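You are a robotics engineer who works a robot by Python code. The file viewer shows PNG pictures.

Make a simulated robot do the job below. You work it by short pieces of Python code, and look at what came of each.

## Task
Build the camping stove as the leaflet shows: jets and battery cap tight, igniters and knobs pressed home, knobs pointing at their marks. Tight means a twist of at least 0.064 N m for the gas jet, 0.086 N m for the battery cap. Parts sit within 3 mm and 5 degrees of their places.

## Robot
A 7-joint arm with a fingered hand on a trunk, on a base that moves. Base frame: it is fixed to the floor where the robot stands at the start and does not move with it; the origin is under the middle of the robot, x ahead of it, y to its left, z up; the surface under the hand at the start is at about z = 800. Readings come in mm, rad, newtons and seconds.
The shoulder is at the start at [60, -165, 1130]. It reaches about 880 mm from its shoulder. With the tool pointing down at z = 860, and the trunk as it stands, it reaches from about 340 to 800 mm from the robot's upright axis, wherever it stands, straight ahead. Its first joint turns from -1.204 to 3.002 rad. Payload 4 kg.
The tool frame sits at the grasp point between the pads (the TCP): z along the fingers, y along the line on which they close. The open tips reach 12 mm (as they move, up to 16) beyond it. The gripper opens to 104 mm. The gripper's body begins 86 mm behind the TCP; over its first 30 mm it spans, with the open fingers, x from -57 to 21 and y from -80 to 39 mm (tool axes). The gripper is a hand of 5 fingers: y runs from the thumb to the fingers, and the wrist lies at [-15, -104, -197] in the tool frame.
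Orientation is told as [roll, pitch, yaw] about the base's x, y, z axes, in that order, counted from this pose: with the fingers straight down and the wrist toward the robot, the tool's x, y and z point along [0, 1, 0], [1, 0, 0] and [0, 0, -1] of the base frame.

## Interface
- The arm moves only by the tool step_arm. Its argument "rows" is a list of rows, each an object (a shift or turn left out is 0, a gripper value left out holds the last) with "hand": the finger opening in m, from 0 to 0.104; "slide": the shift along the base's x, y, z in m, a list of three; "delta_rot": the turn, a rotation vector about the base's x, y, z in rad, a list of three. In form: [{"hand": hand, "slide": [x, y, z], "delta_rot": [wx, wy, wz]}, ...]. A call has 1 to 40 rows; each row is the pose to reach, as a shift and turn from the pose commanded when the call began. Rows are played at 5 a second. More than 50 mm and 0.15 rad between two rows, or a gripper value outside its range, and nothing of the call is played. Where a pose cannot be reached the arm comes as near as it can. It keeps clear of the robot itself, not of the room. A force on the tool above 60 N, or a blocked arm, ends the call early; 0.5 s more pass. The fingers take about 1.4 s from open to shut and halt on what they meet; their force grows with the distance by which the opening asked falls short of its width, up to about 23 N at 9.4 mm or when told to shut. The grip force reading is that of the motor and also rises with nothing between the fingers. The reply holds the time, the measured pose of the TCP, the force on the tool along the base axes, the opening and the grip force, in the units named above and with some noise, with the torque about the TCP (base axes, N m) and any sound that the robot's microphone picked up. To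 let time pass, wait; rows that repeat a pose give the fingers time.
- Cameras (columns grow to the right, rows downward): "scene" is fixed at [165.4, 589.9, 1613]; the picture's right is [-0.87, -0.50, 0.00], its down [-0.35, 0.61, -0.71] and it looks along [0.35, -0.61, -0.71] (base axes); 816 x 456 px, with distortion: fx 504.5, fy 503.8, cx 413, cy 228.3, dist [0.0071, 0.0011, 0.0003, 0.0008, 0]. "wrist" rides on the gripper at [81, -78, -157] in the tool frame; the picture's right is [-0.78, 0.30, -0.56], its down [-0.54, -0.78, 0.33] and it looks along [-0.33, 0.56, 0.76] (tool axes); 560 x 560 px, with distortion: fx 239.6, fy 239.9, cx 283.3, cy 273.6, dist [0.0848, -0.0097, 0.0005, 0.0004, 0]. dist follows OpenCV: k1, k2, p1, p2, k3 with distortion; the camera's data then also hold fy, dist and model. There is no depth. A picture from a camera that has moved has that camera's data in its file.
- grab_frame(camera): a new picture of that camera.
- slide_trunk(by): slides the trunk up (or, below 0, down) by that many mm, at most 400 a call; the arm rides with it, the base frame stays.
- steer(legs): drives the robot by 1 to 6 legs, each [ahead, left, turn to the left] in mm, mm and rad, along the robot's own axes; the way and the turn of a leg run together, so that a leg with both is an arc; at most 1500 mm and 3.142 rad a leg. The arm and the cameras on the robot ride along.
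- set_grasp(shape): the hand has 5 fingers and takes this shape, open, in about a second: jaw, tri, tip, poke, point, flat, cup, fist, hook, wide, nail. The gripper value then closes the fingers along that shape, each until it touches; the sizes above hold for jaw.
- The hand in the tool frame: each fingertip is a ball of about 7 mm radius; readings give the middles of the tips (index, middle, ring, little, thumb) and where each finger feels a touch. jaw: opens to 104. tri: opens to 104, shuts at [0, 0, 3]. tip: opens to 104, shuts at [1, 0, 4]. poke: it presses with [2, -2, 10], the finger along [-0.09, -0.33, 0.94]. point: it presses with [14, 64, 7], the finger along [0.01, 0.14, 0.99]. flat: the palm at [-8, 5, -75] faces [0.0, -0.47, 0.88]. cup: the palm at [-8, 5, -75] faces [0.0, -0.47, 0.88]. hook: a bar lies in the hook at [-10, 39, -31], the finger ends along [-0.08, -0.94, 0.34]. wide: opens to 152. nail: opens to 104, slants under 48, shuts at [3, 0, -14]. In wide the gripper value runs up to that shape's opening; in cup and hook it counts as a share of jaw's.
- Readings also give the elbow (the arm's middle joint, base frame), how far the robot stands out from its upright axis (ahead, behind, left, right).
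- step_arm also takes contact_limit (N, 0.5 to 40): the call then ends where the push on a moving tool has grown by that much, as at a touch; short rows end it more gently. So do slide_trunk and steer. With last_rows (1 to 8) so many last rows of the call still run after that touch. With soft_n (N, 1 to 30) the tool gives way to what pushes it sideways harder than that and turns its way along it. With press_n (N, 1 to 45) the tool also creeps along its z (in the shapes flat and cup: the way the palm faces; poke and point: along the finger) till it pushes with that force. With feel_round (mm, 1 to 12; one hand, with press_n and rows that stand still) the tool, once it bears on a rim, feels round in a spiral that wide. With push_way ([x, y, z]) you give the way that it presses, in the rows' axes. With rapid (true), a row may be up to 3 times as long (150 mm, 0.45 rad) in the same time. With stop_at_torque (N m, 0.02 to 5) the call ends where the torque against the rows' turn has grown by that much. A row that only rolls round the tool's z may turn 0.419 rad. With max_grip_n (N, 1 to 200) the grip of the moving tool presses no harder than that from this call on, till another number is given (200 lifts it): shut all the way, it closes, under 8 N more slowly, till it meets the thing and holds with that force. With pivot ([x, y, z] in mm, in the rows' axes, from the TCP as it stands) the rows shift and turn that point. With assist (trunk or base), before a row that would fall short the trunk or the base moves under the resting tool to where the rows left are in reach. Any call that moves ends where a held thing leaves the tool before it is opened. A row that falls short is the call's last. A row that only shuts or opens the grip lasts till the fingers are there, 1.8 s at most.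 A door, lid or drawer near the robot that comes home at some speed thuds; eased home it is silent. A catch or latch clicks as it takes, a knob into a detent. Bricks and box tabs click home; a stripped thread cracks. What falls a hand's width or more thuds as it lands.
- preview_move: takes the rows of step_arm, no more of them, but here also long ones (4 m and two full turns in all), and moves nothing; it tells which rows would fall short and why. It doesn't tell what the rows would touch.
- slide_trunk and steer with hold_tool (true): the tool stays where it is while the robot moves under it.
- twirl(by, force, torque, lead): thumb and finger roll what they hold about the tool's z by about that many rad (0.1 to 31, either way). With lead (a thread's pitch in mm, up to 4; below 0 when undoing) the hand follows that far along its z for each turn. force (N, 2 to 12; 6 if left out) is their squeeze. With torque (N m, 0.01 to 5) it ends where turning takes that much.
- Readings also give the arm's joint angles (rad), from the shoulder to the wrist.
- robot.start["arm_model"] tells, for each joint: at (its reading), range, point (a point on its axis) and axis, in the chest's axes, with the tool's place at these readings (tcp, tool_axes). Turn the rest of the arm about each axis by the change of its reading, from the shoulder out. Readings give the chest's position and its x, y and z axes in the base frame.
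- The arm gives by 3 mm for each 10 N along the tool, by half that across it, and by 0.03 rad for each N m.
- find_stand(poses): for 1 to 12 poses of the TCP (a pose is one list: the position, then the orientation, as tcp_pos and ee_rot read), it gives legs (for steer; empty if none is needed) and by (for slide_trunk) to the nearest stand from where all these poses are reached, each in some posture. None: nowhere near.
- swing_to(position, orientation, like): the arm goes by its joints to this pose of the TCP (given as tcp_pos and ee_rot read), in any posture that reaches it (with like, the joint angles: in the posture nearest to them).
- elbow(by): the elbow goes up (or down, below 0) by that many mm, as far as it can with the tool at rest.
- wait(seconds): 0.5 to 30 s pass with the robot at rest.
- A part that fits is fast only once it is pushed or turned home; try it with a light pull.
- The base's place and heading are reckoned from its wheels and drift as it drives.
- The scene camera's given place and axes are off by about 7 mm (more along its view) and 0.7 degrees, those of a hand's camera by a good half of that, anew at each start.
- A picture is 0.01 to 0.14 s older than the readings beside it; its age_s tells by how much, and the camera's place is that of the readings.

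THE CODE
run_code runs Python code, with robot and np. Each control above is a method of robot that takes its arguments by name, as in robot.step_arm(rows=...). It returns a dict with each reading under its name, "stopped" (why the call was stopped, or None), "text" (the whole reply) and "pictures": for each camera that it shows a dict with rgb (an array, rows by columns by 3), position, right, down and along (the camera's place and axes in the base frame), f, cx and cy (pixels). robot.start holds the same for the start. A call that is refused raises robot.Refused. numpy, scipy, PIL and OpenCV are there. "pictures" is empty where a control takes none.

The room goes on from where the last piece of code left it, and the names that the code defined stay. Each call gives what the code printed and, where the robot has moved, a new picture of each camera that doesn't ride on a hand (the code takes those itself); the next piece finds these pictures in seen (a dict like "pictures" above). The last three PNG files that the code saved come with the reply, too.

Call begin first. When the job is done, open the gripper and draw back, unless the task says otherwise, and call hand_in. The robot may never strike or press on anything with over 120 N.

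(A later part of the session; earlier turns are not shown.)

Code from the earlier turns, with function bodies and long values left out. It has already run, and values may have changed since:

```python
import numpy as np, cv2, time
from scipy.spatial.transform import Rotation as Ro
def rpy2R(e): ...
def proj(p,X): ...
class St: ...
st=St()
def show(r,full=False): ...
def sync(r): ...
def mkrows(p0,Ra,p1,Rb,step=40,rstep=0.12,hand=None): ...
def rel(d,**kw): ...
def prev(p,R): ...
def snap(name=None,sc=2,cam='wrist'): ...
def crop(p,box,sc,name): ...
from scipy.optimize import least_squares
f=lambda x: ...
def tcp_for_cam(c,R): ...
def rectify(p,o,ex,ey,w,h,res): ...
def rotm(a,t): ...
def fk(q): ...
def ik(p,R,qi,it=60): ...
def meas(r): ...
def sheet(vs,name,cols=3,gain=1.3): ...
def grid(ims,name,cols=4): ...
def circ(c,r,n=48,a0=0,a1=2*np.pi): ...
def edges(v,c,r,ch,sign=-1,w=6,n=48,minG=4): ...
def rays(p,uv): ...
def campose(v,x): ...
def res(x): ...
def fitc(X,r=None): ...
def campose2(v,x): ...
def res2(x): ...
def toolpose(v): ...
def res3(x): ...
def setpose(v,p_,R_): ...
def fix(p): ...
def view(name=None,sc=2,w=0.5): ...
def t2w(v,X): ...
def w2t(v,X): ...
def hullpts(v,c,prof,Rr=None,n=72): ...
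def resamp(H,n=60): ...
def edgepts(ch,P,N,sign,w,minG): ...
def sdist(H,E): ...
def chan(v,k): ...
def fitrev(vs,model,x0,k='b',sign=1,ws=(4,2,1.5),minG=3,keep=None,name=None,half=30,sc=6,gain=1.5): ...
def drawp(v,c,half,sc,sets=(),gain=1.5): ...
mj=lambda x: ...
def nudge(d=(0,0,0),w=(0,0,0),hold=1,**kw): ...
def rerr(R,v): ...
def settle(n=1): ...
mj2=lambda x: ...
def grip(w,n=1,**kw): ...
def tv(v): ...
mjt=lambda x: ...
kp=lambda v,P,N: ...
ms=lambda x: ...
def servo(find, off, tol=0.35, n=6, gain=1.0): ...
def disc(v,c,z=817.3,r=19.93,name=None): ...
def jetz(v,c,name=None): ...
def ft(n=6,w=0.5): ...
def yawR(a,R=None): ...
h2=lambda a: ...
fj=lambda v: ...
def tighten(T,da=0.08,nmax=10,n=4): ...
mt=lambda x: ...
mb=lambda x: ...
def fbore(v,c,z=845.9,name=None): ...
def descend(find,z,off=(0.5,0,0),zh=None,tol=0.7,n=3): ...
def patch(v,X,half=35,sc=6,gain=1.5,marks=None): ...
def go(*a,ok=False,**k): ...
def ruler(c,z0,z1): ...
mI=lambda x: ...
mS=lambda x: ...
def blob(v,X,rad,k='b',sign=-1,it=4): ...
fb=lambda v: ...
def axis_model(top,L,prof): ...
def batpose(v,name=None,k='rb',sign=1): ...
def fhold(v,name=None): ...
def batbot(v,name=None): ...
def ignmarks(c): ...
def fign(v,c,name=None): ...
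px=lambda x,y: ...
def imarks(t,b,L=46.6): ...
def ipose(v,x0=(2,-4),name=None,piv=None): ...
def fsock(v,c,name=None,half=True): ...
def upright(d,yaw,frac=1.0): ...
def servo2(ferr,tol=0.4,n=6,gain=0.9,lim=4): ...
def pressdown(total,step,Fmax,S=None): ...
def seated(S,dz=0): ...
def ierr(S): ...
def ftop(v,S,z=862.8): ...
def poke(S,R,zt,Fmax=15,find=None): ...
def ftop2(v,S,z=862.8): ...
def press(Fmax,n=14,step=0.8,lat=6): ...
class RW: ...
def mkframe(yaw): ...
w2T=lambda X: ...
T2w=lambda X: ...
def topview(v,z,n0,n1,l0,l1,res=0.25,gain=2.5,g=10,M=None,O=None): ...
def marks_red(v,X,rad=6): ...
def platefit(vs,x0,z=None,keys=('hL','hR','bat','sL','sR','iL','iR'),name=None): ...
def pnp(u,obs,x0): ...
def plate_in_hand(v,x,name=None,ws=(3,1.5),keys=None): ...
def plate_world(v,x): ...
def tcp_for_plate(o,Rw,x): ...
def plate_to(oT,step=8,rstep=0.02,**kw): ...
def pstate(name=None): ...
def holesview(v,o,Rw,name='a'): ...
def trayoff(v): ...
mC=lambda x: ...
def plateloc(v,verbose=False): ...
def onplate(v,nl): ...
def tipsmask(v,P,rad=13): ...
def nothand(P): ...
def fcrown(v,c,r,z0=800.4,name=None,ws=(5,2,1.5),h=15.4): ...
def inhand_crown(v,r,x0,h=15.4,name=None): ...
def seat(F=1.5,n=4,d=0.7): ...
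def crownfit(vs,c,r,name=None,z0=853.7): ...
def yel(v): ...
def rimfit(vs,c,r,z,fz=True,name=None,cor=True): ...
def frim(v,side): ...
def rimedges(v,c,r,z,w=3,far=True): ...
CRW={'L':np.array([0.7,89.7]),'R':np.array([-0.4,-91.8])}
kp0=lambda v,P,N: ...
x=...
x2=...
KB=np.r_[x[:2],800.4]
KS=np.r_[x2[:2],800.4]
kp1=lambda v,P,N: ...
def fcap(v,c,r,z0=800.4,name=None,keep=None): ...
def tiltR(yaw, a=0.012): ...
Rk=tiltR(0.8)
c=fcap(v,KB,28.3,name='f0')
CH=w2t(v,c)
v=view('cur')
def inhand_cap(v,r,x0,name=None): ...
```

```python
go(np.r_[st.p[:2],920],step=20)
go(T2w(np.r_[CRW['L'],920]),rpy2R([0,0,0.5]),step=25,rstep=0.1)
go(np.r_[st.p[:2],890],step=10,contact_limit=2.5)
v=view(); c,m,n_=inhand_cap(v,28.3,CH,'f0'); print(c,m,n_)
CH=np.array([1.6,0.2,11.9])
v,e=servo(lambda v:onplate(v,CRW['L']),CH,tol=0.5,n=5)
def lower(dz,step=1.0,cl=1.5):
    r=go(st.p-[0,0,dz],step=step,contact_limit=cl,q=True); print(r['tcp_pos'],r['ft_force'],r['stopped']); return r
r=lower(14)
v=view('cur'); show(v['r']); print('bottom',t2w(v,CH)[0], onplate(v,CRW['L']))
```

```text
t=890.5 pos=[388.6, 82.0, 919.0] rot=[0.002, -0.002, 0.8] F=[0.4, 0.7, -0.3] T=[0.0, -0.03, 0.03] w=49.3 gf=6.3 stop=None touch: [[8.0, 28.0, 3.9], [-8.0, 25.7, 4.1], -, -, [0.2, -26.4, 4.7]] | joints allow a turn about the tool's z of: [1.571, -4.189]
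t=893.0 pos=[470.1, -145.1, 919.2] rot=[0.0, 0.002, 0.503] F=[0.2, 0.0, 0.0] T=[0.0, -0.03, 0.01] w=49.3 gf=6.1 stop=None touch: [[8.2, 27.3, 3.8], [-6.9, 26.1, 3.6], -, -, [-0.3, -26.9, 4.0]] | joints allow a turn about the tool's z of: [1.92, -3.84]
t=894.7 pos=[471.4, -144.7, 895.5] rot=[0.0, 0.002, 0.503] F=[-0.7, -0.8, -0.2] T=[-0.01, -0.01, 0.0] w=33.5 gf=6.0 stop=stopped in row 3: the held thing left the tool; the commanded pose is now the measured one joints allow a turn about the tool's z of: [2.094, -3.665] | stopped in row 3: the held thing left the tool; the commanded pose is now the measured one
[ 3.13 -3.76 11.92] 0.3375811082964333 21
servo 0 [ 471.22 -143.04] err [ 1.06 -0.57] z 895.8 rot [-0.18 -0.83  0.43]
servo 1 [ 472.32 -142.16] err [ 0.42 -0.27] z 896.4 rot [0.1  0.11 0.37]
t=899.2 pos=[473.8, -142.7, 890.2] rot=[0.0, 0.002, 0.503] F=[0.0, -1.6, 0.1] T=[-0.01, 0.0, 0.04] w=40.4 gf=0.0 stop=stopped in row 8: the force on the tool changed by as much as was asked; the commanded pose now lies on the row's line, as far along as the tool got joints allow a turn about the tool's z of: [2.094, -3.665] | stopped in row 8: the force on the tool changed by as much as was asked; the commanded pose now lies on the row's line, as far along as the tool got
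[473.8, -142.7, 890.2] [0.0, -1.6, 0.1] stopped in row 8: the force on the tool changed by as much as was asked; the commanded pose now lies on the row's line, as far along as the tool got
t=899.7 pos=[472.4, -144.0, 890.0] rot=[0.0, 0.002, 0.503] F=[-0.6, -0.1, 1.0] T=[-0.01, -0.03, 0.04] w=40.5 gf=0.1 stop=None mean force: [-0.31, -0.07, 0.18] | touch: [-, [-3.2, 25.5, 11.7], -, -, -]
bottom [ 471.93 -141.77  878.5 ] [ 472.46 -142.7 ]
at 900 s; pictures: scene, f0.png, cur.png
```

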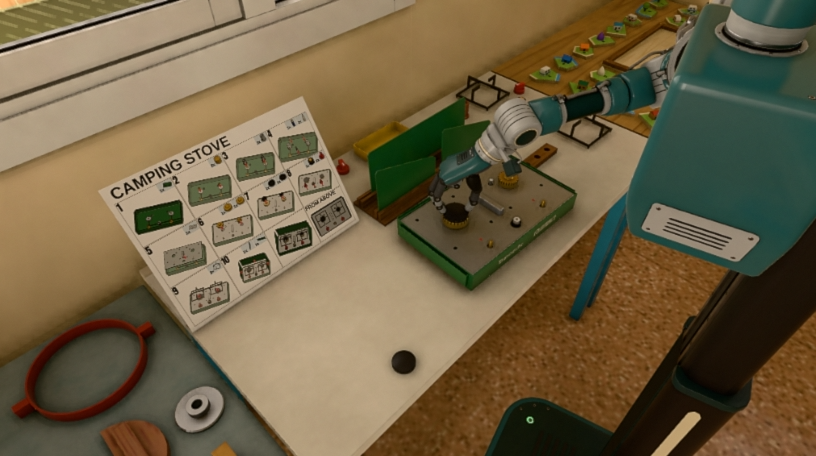

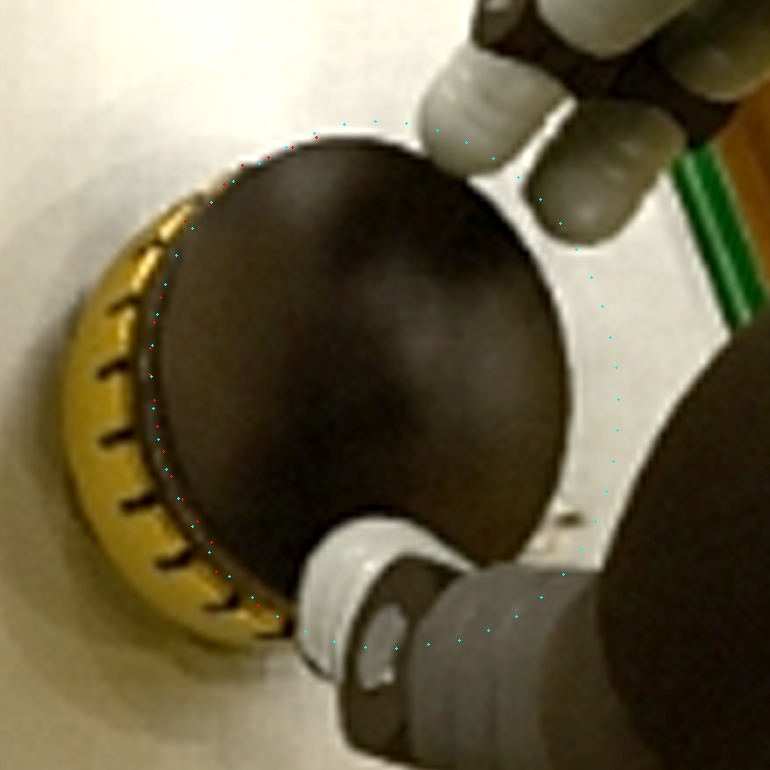

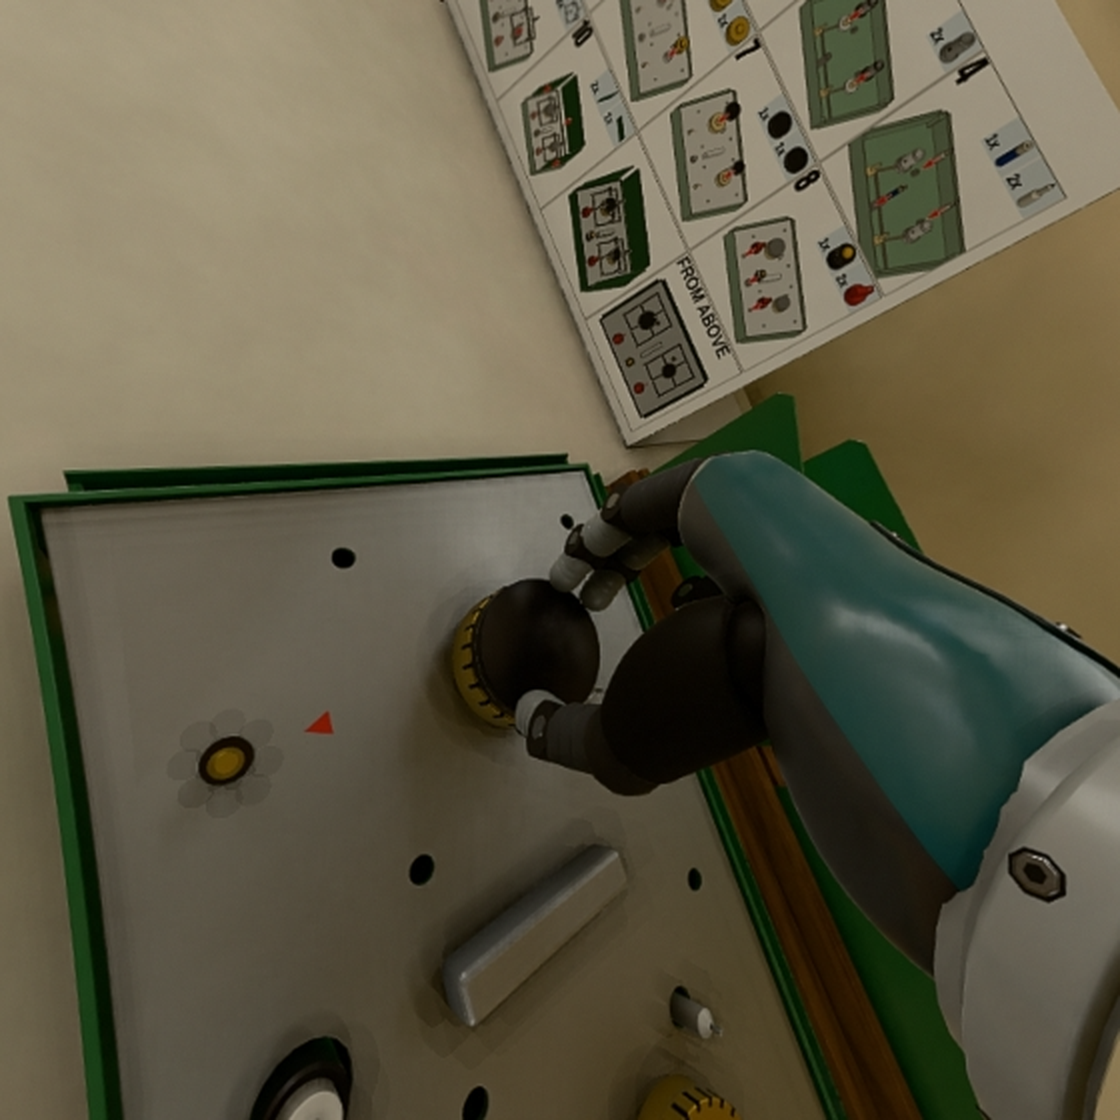

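```python
_go1=go
def go(*a,**k):
    r=_go1(*a,**k)
    if r['stopped'] and 'left the tool' in r['stopped']: raise Exception('dropped')
    return r
go(st.p+[0,0,32],step=8,hand=72)
W1=view()
go(T2w([-10,10,915]),rpy2R([0,0,-0.3]),step=25,rstep=0.12)
W2=view('cur')
go(T2w([-30,-50,905]),rpy2R([0,0,-0.3]),step=25,rstep=0.12)
W3=view()
c=T2w(np.r_[CRW['L'],872])
grid([patch(w,c,half=60,sc=5,gain=2.5,marks=np.vstack([circ(T2w(np.r_[CRW['L'],869.4]),28.5),circ(T2w(np.r_[CRW['L'],876.2]),28.3)])) for w in (W1,W2,W3)],'p',3)
```

```text
t=900.9 pos=[473.1, -144.6, 922.4] rot=[0.0, 0.002, 0.503] F=[0.3, 0.1, 0.7] T=[0.0, 0.01, 0.02] w=70.9 gf=0.1 stop=None joints allow a turn about the tool's z of: [1.92, -3.665]
t=903.3 pos=[436.5, -216.6, 913.7] rot=[0.0, -0.004, -0.298] F=[-0.9, -0.5, -0.5] T=[0.01, -0.01, 0.0] w=70.9 gf=0.0 stop=None joints allow a turn about the tool's z of: [1.396, -4.538]
t=904.7 pos=[398.5, -269.1, 904.7] rot=[0.002, -0.004, -0.298] F=[0.7, -0.2, -0.7] T=[0.02, 0.01, 0.03] w=70.9 gf=0.2 stop=None joints allow a turn about the tool's z of: [1.047, -0.698]
at 905 s; pictures: scene, cur.png, p.png
```

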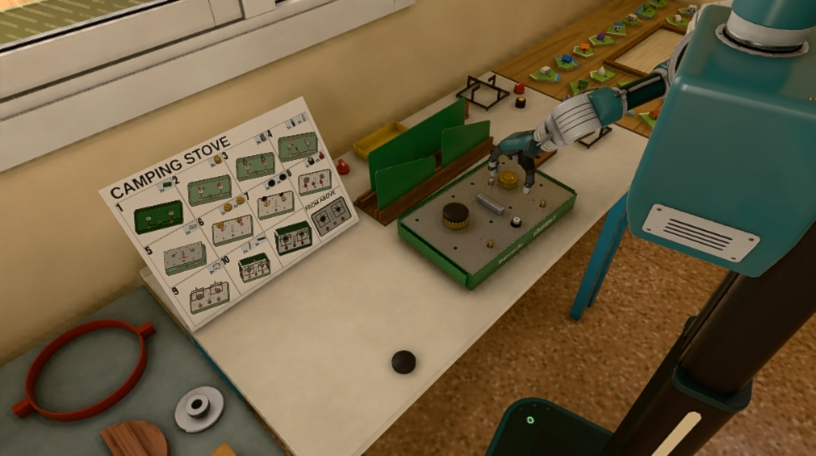

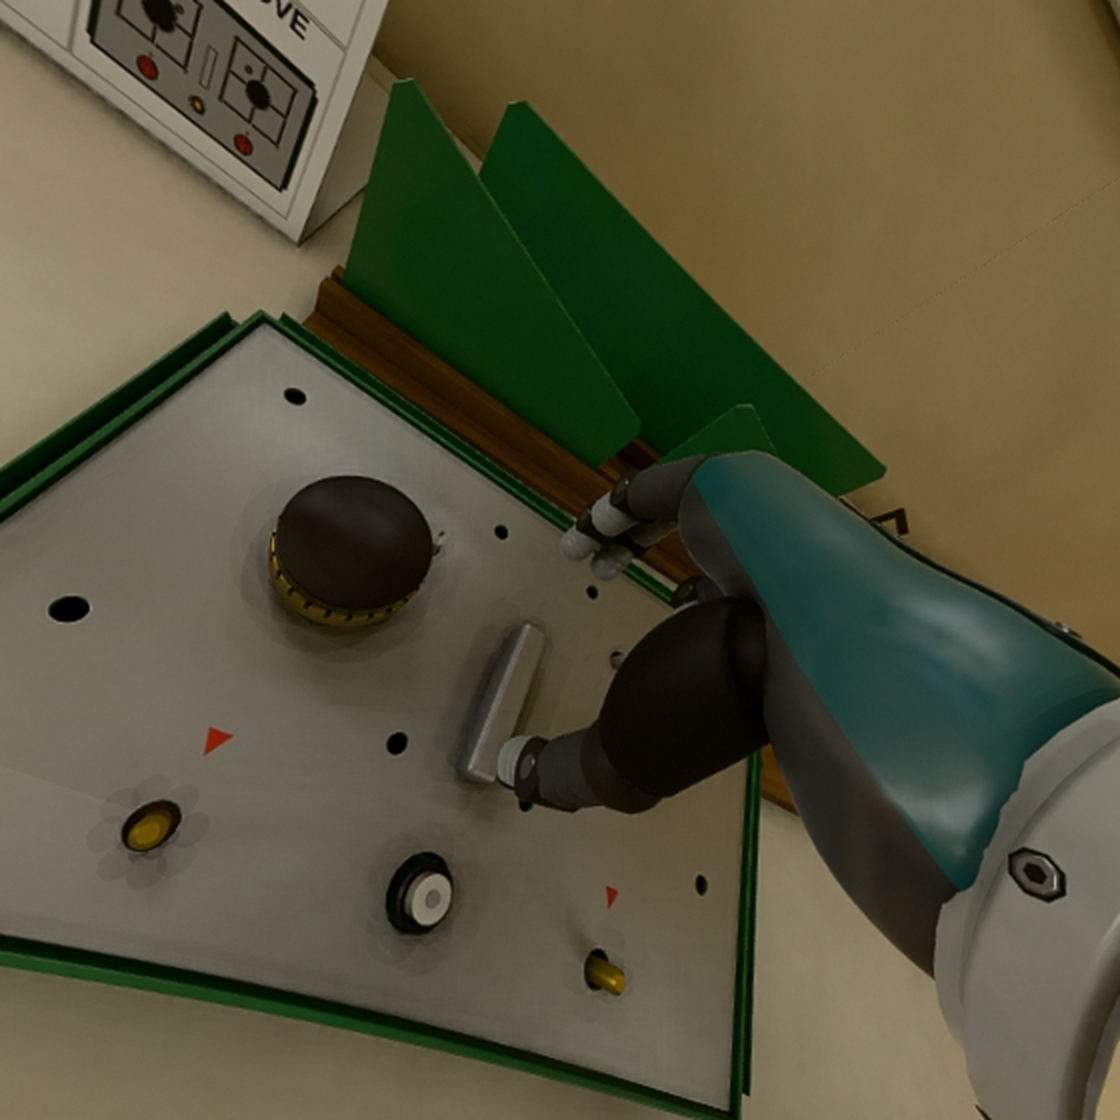

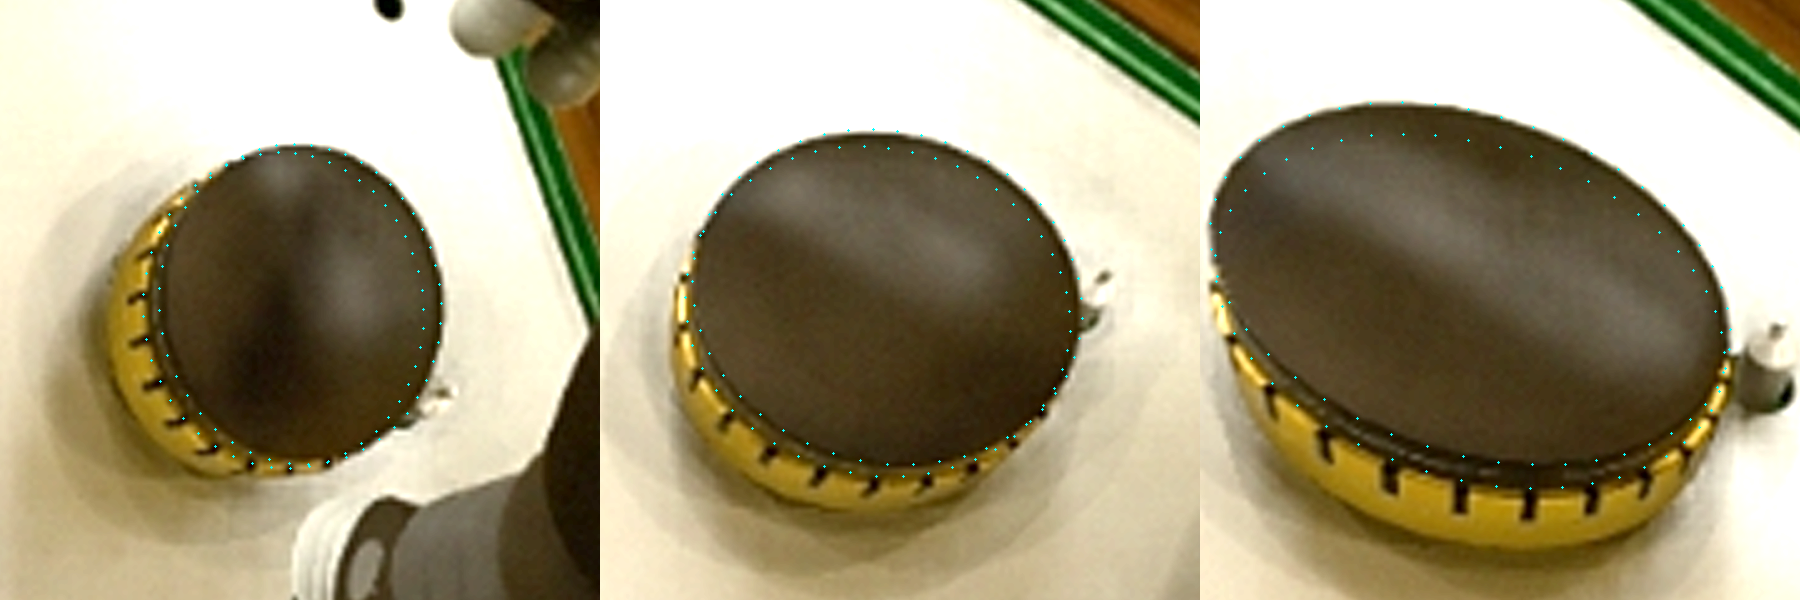

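```python
def capfit(vs,nl,r,z=876.2,name=None):
    x=T2w(np.r_[nl,z]); offs=[np.r_[plateloc(v)[1].mean(0),0] for v in vs]
    for w in (3,1.5):
        Es=[]
        for v,o in zip(vs,offs):
            P,N=resamp(hullpts(v,np.r_[x[:2]+o[:2],0],[(r,x[2])]),72)
            d=proj(v,x)[0]-proj(v,x-[0,0,10])[0]; d/=np.linalg.norm(d)
            m=(N@d>0.05)&kp1(v,P,N)
            Es.append(edgepts(chan(v,'l'),P[m],N[m],1,w,4))
        f=lambda y: np.concatenate([sdist(hullpts(v,np.r_[y[:2]+o[:2],0],[(r,y[2])]),E) for v,E,o in zip(vs,Es,offs) if len(E)])
        s=least_squares(f,x,loss='cauchy',f_scale=0.4); x=s.x
    return w2T(x),np.median(np.abs(s.fun)),len(s.fun)
print(capfit([W1,W2,W3],CRW['L'],28.3))
go(T2w([0,100,930]),rpy2R([0,0,0.6]),step=35,rstep=0.12,hand=60)
go(np.r_[KS[:2],930],rpy2R([0,0,0.8]),step=35,rstep=0.12)
go(np.r_[KS[:2],835],step=25)
v=descend(lambda v:fcap(v,KS,22.3),815,off=(0.7,0,14),zh=None)
r=lower(7,1,1.5)
v=view('cur'); show(v['r']); c=fcap(v,KS,22.3,name='f0'); print(w2t(v,c))
```

```text
(array([ -0.77,  89.46, 877.35]), np.float64(0.11021705753017841), 95)
t=907.4 pos=[473.4, -135.3, 929.9] rot=[-0.006, -0.001, 0.6] F=[0.9, -0.4, -0.5] T=[-0.01, 0.0, -0.01] w=59.6 gf=0.1 stop=None joints allow a turn about the tool's z of: [2.094, -3.665]
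t=909.9 pos=[408.9, 185.8, 930.1] rot=[-0.001, -0.004, 0.805] F=[-0.1, 0.3, 0.1] T=[0.01, 0.02, 0.0] w=59.6 gf=0.0 stop=None joints allow a turn about the tool's z of: [1.047, -3.84]
t=911.2 pos=[408.6, 186.9, 833.3] rot=[0.0, -0.006, 0.805] F=[0.4, -0.2, -0.1] T=[-0.02, -0.01, -0.02] w=59.6 gf=0.1 stop=None joints allow a turn about the tool's z of: [1.047, -2.967]
t=912.5 pos=[406.3, 186.5, 814.4] rot=[0.001, -0.006, 0.803] F=[-0.1, -0.4, 0.2] T=[-0.01, 0.03, 0.06] w=59.6 gf=0.1 stop=None joints allow a turn about the tool's z of: [1.047, -2.793]
servo 0 [407.51 187.1  800.4 ] err [ 0.89 -0.69] z 814.7 rot [-4.78  2.18 -2.61]
servo 1 [409.44 188.98 800.4 ] err [ 0.12 -0.12] z 815.5 rot [-5.52  3.28 -2.39]
t=915.9 pos=[409.0, 186.9, 811.9] rot=[0.001, -0.006, 0.803] F=[-0.1, -0.9, 0.4] T=[0.0, 0.01, -0.02] w=59.3 gf=0.0 stop=stopped in row 6: the force on the tool changed by as much as was asked; the commanded pose now lies on the row's line, as far along as the tool got touch: [-, [-13.0, 37.0, 12.4], -, -, -] | joints allow a turn about the tool's z of: [1.047, -2.793] | stopped in row 6: the force on the tool changed by as much as was asked; the commanded pose now lies on the row's line, as far along as the tool got
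[409.0, 186.9, 811.9] [-0.1, -0.9, 0.4] stopped in row 6: the force on the tool changed by as much as was asked; the commanded pose now lies on the row's line, as far along as the tool got
t=916.4 pos=[409.0, 186.7, 811.9] rot=[0.001, -0.006, 0.803] F=[0.5, 0.7, 0.2] T=[-0.03, 0.0, -0.02] w=59.8 gf=0.0 stop=None mean force: [0.06, 0.0, 0.65] | touch: [-, [-13.4, 36.8, 11.8], -, -, -]
[ 0.32 -0.42 11.49]
at 916 s; pictures: scene, cur.png, f0.png
```

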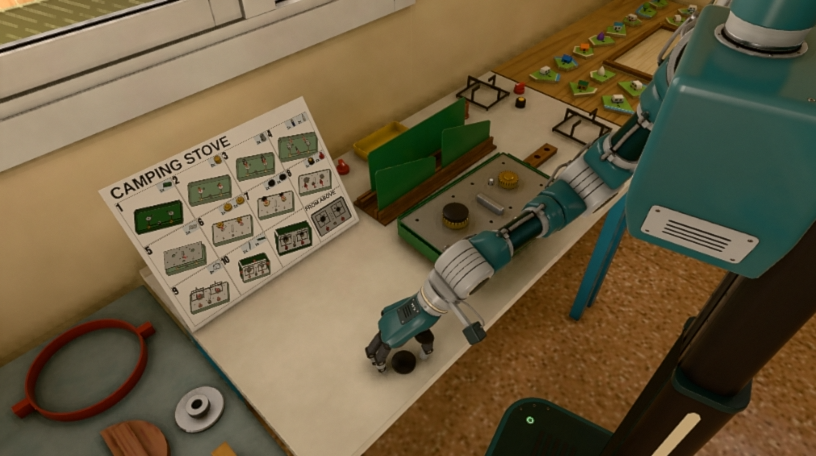

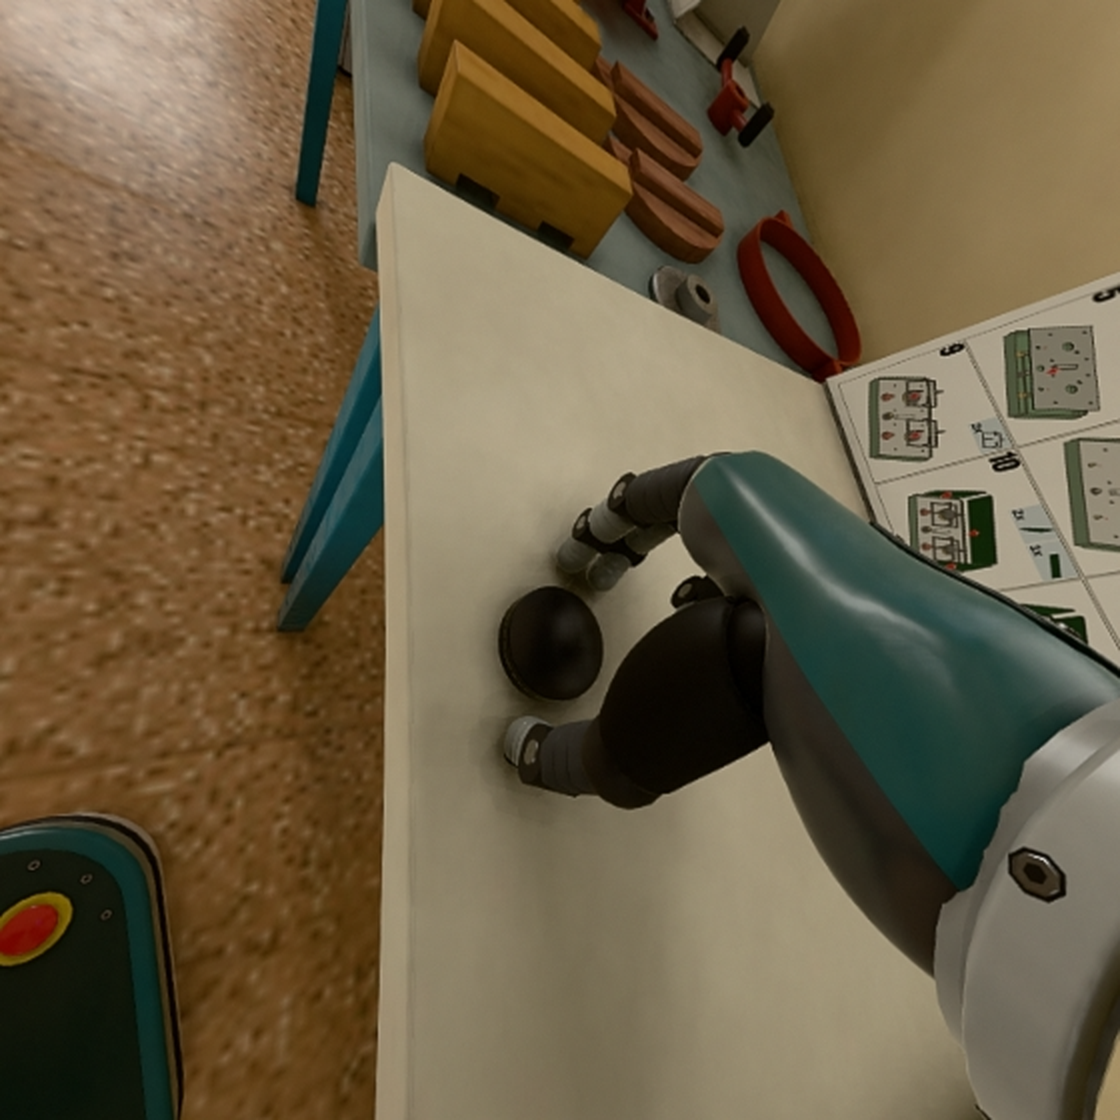

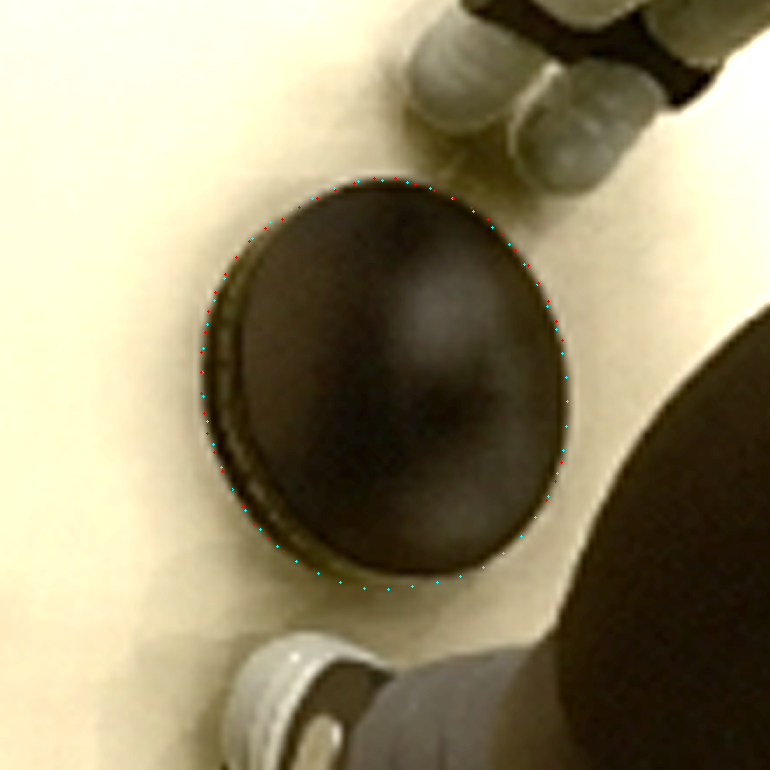

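```python
r=nudge([0,0,-0.9],hold=3); show(r)
r=grip(50,1,max_grip_n=4)
r=grip(30,2,max_grip_n=4)
v=view(); show(v['r']); c=fcap(v,KS,22.3); CH=w2t(v,c); print(CH)
ims=[patch(tv(v),CH,half=40,sc=5,gain=2.5)]
sync(st.last); go(st.p+[0,0,6],step=3)
for i in range(5):
    v=view(w=2); show(v['r']); print(inhand_cap(v,22.3,CH)); ims.append(patch(tv(v),CH,half=40,sc=5,gain=2.5))
grid(ims,'p',3)
```

```text
t=917.3 pos=[407.7, 186.1, 812.4] rot=[0.001, -0.006, 0.803] F=[-0.6, 1.3, -0.1] T=[-0.06, -0.01, -0.02] w=59.7 gf=0.0 stop=None mean force: [-0.12, 0.1, 0.22] | joints allow a turn about the tool's z of: [1.047, -2.793]
t=918.4 pos=[407.8, 186.1, 812.5] rot=[0.001, -0.004, 0.803] F=[-0.2, 0.9, 1.8] T=[-0.01, 0.06, -0.01] w=50.3 gf=0.0 stop=stopped in row 1: the held thing left the tool; the commanded pose is now the measured one mean force: [0.17, 0.07, 1.16] | touch: [-, -, -, -, [4.3, -37.3, 12.6]] | joints allow a turn about the tool's z of: [1.047, -2.793] | stopped in row 1: the held thing left the tool; the commanded pose is now the measured one
t=919.7 pos=[407.7, 186.0, 812.7] rot=[0.001, -0.006, 0.803] F=[0.0, -0.4, 1.7] T=[0.02, 0.04, 0.01] w=37.9 gf=4.1 stop=None mean force: [-0.24, -0.05, 1.29] | touch: [[7.1, 22.6, 4.9], [-6.9, 20.1, 3.9], -, -, [1.1, -23.5, 4.3]] | joints allow a turn about the tool's z of: [1.047, -2.793]
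t=920.2 pos=[407.7, 185.9, 812.7] rot=[0.001, -0.006, 0.803] F=[0.1, 0.6, 1.2] T=[-0.02, 0.01, -0.01] w=37.9 gf=3.9 stop=None mean force: [0.16, -0.15, 1.01] | touch: [[8.4, 21.8, 5.1], [-7.0, 20.4, 4.1], -, -, [1.2, -22.6, 5.5]]
[ 0.74  0.07 12.79]
t=920.9 pos=[408.0, 186.1, 817.4] rot=[0.001, -0.006, 0.803] F=[0.1, 0.1, -0.7] T=[0.0, 0.02, -0.02] w=37.4 gf=3.9 stop=None touch: [[7.7, 20.4, 3.8], [-7.4, 19.9, 3.7], -, -, [0.0, -22.1, 4.8]] | joints allow a turn about the tool's z of: [1.047, -2.793]
t=922.9 pos=[408.0, 186.2, 817.4] rot=[0.001, -0.006, 0.803] F=[-0.1, 0.1, -0.4] T=[0.0, 0.02, 0.05] w=37.4 gf=4.1 stop=None mean force: [0.15, 0.01, -0.48] | touch: [[7.1, 20.6, 3.7], [-7.4, 20.2, 3.6], -, -, [-0.4, -22.5, 3.9]]
(array([ 0.87, -0.23, 12.79]), 0.20747446960879756, 33)
t=924.9 pos=[408.0, 186.2, 817.4] rot=[0.001, -0.006, 0.803] F=[-0.4, 0.1, -0.9] T=[0.03, 0.01, 0.05] w=37.4 gf=3.7 stop=None mean force: [0.12, 0.21, -0.51] | touch: [[7.1, 20.8, 4.0], [-7.7, 19.6, 4.0], -, -, [0.0, -21.9, 3.9]]
(array([ 0.9 , -0.26, 12.79]), 0.2093820879153867, 33)
t=926.9 pos=[408.0, 186.2, 817.4] rot=[0.001, -0.006, 0.803] F=[0.0, 0.3, -1.1] T=[-0.01, 0.01, -0.01] w=37.4 gf=4.2 stop=None mean force: [0.28, -0.06, -0.65] | touch: [[7.1, 21.4, 4.9], [-7.6, 19.6, 3.5], -, -, [0.8, -22.4, 4.5]]
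(array([ 0.89, -0.26, 12.79]), 0.2987758809408092, 33)
t=928.9 pos=[408.0, 186.2, 817.4] rot=[0.001, -0.006, 0.803] F=[-0.1, -0.1, 0.1] T=[0.01, -0.03, -0.05] w=37.4 gf=4.4 stop=None mean force: [0.1, -0.29, -0.56] | touch: [[6.8, 20.8, 4.2], [-7.3, 19.6, 4.4], -, -, [-0.6, -21.6, 4.1]]
(array([ 0.86, -0.23, 12.79]), 0.2461326121558045, 33)
t=930.9 pos=[408.0, 186.2, 817.4] rot=[0.001, -0.006, 0.803] F=[0.4, 0.0, -0.7] T=[0.03, 0.03, 0.02] w=37.4 gf=4.2 stop=None mean force: [0.13, 0.08, -0.43] | touch: [[7.0, 21.3, 3.9], [-6.6, 20.0, 4.5], -, -, [-0.6, -21.7, 4.0]]
(array([ 0.88, -0.23, 12.79]), 0.22040513098005476, 33)
at 931 s; pictures: scene, p.png
```

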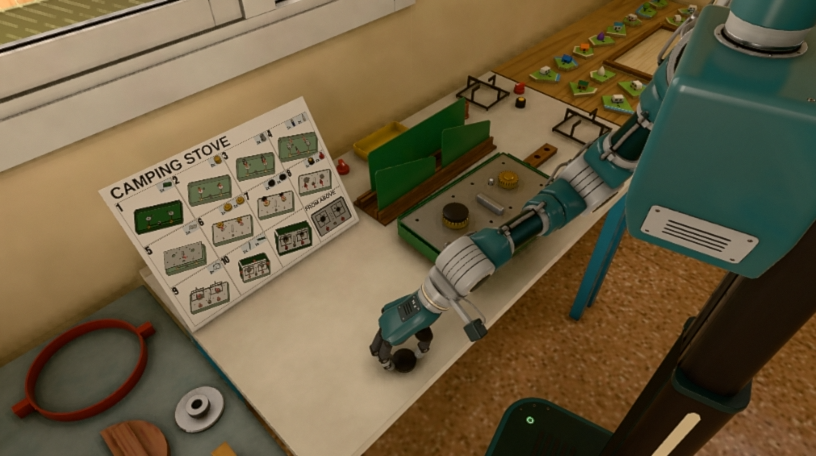

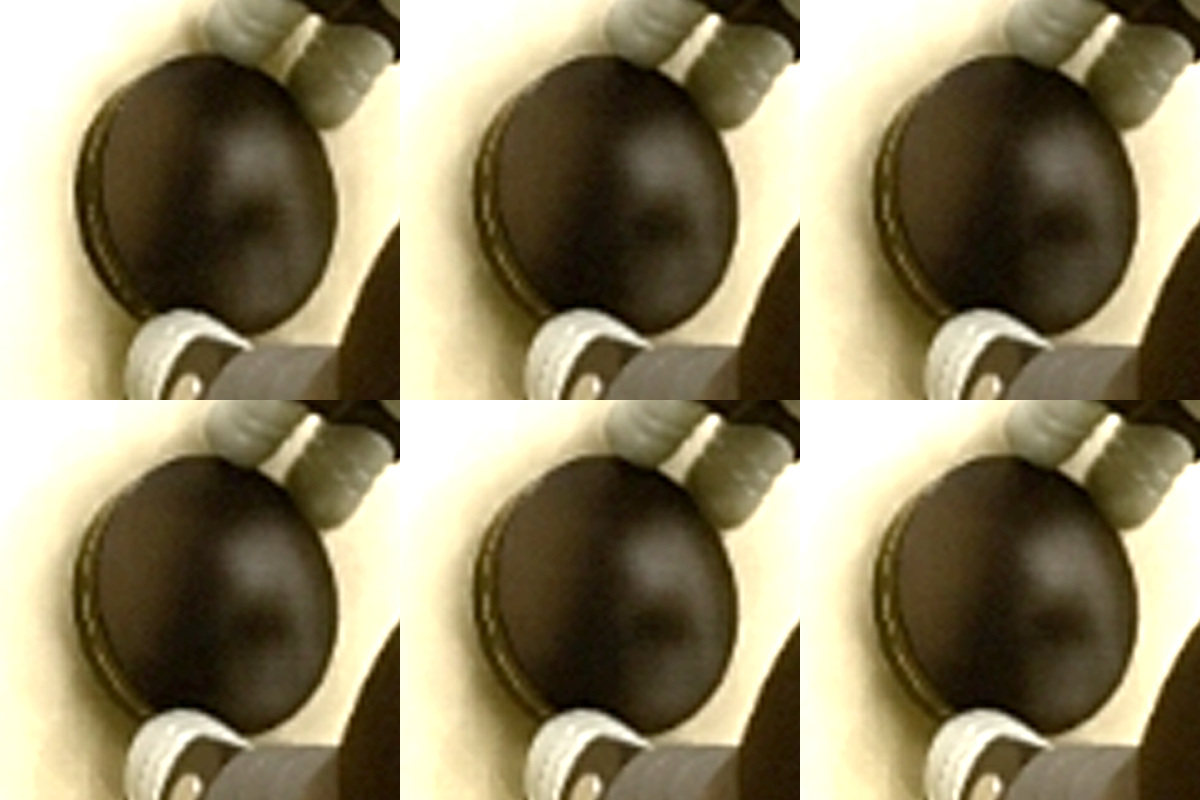

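```python
ims=[]
for p,yw in (([404,150,818],0.75),([398,100,818],0.7),([392,60,818],0.65)):
    go(p,rpy2R([0,0,yw]),step=15,rstep=0.05)
    v=view(); print(inhand_cap(v,22.3,CH)); ims.append(patch(tv(v),CH,half=40,sc=5,gain=2.5))
go(st.p+[0,0,3],step=1,contact_limit=2.5)
v=view('cur'); print(inhand_cap(v,22.3,CH)); ims.append(patch(tv(v),CH,half=40,sc=5,gain=2.5))
grid(ims,'p',4)
```

```text
t=932.0 pos=[403.8, 149.3, 816.5] rot=[0.004, -0.001, 0.748] F=[0.1, -1.2, 0.1] T=[-0.04, -0.01, 0.0] w=37.4 gf=4.2 stop=None touch: [[8.2, 21.7, 3.9], [-6.8, 19.8, 4.4], -, -, [-0.8, -22.7, 4.2]] | joints allow a turn about the tool's z of: [1.222, -3.665]
(array([ 0.89, -0.2 , 12.79]), 0.20691096586368474, 33)
t=933.7 pos=[399.4, 99.8, 816.7] rot=[0.0, -0.001, 0.701] F=[-0.6, -0.3, -1.4] T=[-0.01, 0.06, 0.02] w=37.4 gf=4.0 stop=None touch: [[6.6, 21.2, 4.4], [-7.1, 19.7, 4.1], -, -, [0.2, -22.0, 4.3]] | joints allow a turn about the tool's z of: [1.396, -4.014]
(array([ 0.92, -0.27, 12.79]), 0.20234152435141084, 33)
t=935.2 pos=[392.9, 58.6, 818.6] rot=[0.005, 0.0, 0.647] F=[0.7, 0.6, -0.7] T=[0.01, -0.02, -0.02] w=37.4 gf=3.8 stop=None touch: [[7.3, 21.2, 3.6], [-7.3, 19.9, 4.1], -, -, [0.3, -22.6, 3.9]] | joints allow a turn about the tool's z of: [1.571, -4.189]
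(array([ 0.88, -0.25, 12.79]), 0.30142047471628075, 33)
t=936.5 pos=[392.9, 59.6, 819.3] rot=[0.003, 0.0, 0.647] F=[-0.3, -1.3, -0.5] T=[0.01, 0.0, -0.01] w=37.4 gf=3.9 stop=None touch: [[7.7, 21.0, 4.7], [-7.2, 19.1, 4.1], -, -, [0.2, -22.4, 3.7]] | joints allow a turn about the tool's z of: [1.571, -4.189]
(array([ 0.89, -0.24, 12.79]), 0.313963029818467, 33)
at 937 s; pictures: scene, cur.png, p.png
```

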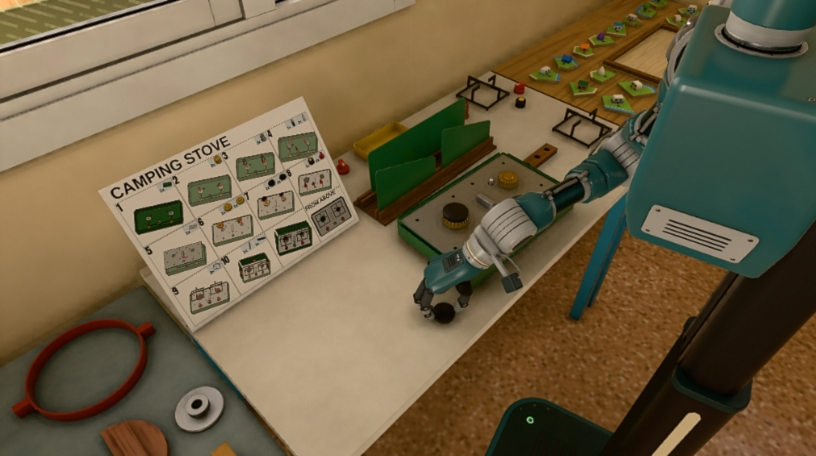

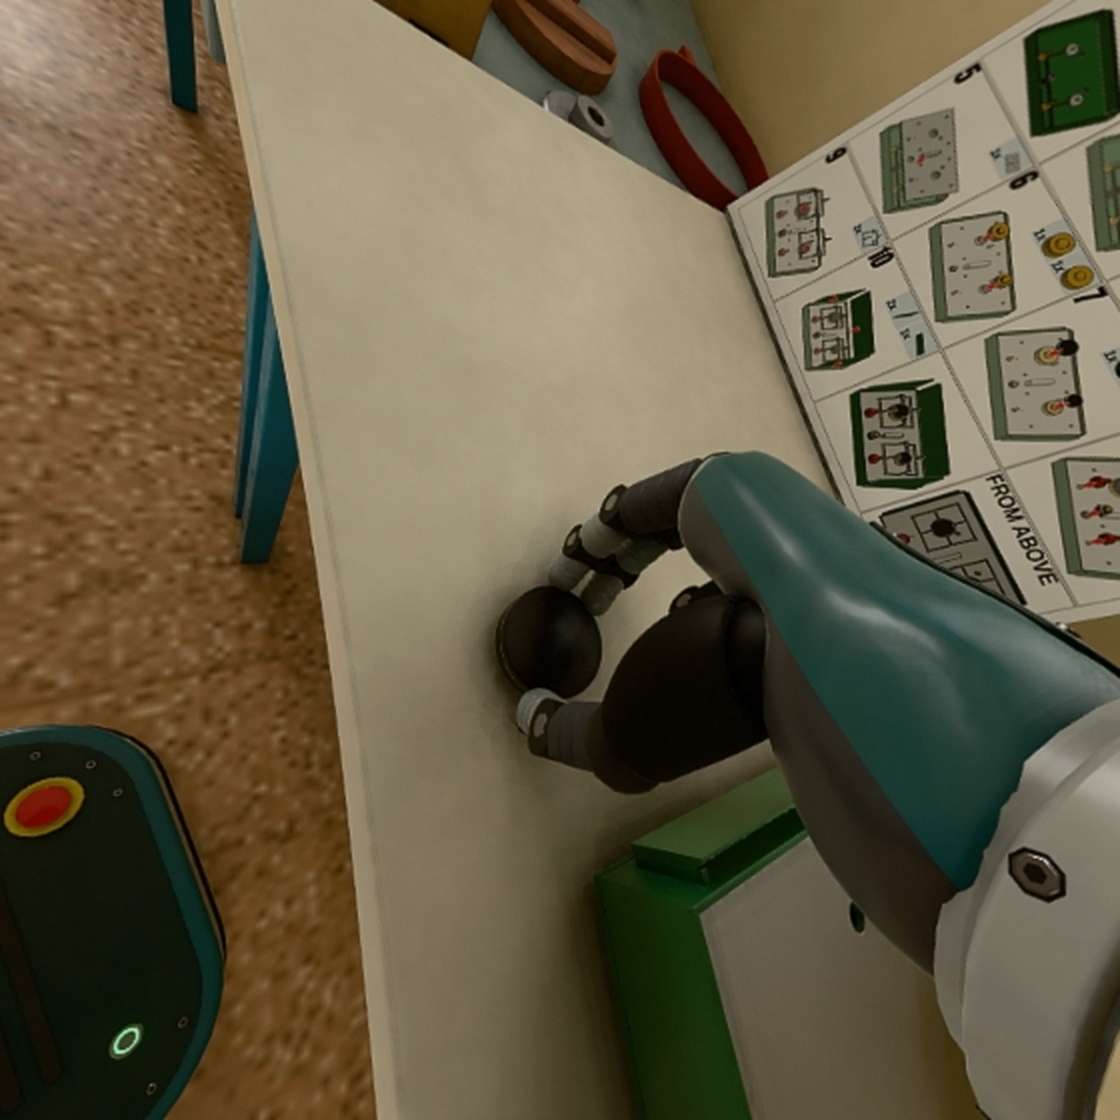

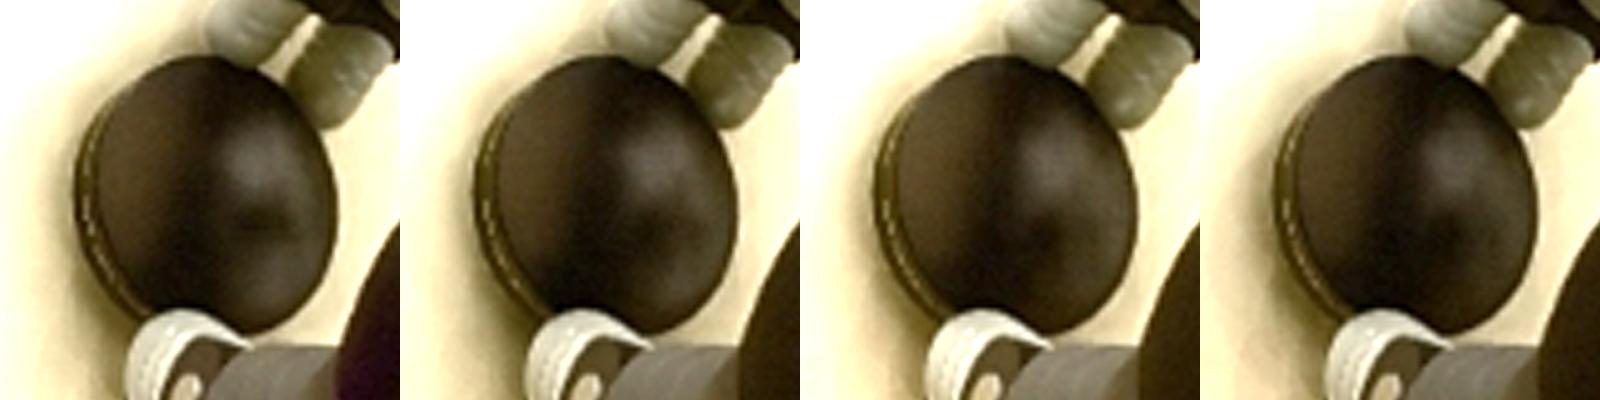

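```python
go(np.r_[st.p[:2],900],step=14)
go(T2w([-50,40,900]),rpy2R([0,0,0.2]),step=20,rstep=0.06)
go(T2w(np.r_[CRW['R'],898]),rpy2R([0,0,-0.4]),step=15,rstep=0.07)
go(np.r_[st.p[:2],889],step=4)
v=view(); print(inhand_cap(v,22.3,CH,'f0'))
CH=np.array([0.85,-0.1,12.5])
v,e=servo(lambda v:onplate(v,CRW['R']),CH,tol=0.5,n=5)
r=lower(12)
v=view('cur'); show(v['r']); print('bottom',t2w(v,CH)[0], onplate(v,CRW['R']))
```

```text
t=938.7 pos=[392.7, 57.8, 900.1] rot=[0.003, 0.0, 0.647] F=[0.7, 0.6, -1.0] T=[0.02, -0.01, 0.01] w=37.4 gf=3.9 stop=None touch: [[6.6, 21.4, 4.6], [-6.3, 20.0, 3.9], -, -, [-0.9, -22.1, 3.6]] | joints allow a turn about the tool's z of: [1.571, -4.363]
t=941.6 pos=[407.8, -173.9, 899.7] rot=[0.002, 0.003, 0.205] F=[0.3, 0.5, -0.6] T=[-0.01, -0.01, 0.02] w=37.4 gf=3.9 stop=None touch: [[6.3, 20.8, 5.3], [-6.8, 19.9, 3.8], -, -, [0.3, -21.9, 4.3]] | joints allow a turn about the tool's z of: [1.92, -4.712]
t=944.4 pos=[415.9, -316.4, 897.3] rot=[-0.003, 0.007, -0.399] F=[-0.6, 0.0, 0.2] T=[-0.01, 0.04, 0.02] w=37.7 gf=3.9 stop=None touch: [[6.6, 20.1, 4.9], [-7.2, 19.3, 3.9], -, -, [0.3, -22.3, 3.7]] | joints allow a turn about the tool's z of: [1.745, -0.698]
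t=945.3 pos=[416.8, -316.5, 889.5] rot=[-0.003, 0.007, -0.399] F=[0.7, -0.2, -0.1] T=[-0.05, 0.02, -0.03] w=37.7 gf=4.1 stop=None touch: [[6.7, 21.1, 5.4], [-6.7, 20.4, 4.4], -, -, [0.1, -21.5, 4.6]] | joints allow a turn about the tool's z of: [1.745, -0.698]
(array([ 0.3 ,  0.6 , 12.79]), 0.2570701253998493, 20)
servo 0 [ 416.71 -316.12] err [-0.18 -0.37] z 889.6 rot [-1.25 -6.71 -2.14]
t=948.5 pos=[419.5, -316.7, 883.2] rot=[-0.003, 0.007, -0.397] F=[-0.4, 0.1, -0.5] T=[-0.01, 0.05, 0.0] w=37.7 gf=4.1 stop=stopped in row 8: the force on the tool changed by as much as was asked; the commanded pose now lies on the row's line, as far along as the tool got touch: [[6.9, 20.8, 4.0], [-6.3, 20.1, 3.6], -, -, [-0.4, -22.1, 4.3]] | joints allow a turn about the tool's z of: [1.222, -0.698] | stopped in row 8: the force on the tool changed by as much as was asked; the commanded pose now lies on the row's line, as far along as the tool got
[419.5, -316.7, 883.2] [-0.4, 0.1, -0.5] stopped in row 8: the force on the tool changed by as much as was asked; the commanded pose now lies on the row's line, as far along as the tool got
t=949.0 pos=[416.7, -315.2, 882.5] rot=[-0.003, 0.006, -0.4] F=[-1.1, -0.9, 0.1] T=[0.0, 0.0, 0.03] w=37.7 gf=4.4 stop=None mean force: [0.08, -0.56, -0.2] | touch: [[7.4, 21.1, 3.9], [-6.4, 20.1, 4.3], -, -, [-0.3, -21.1, 3.4]]
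bottom [ 417.23 -314.75  870.91] [ 416.79 -315.66]
at 949 s; pictures: scene, f0.png, cur.png
```

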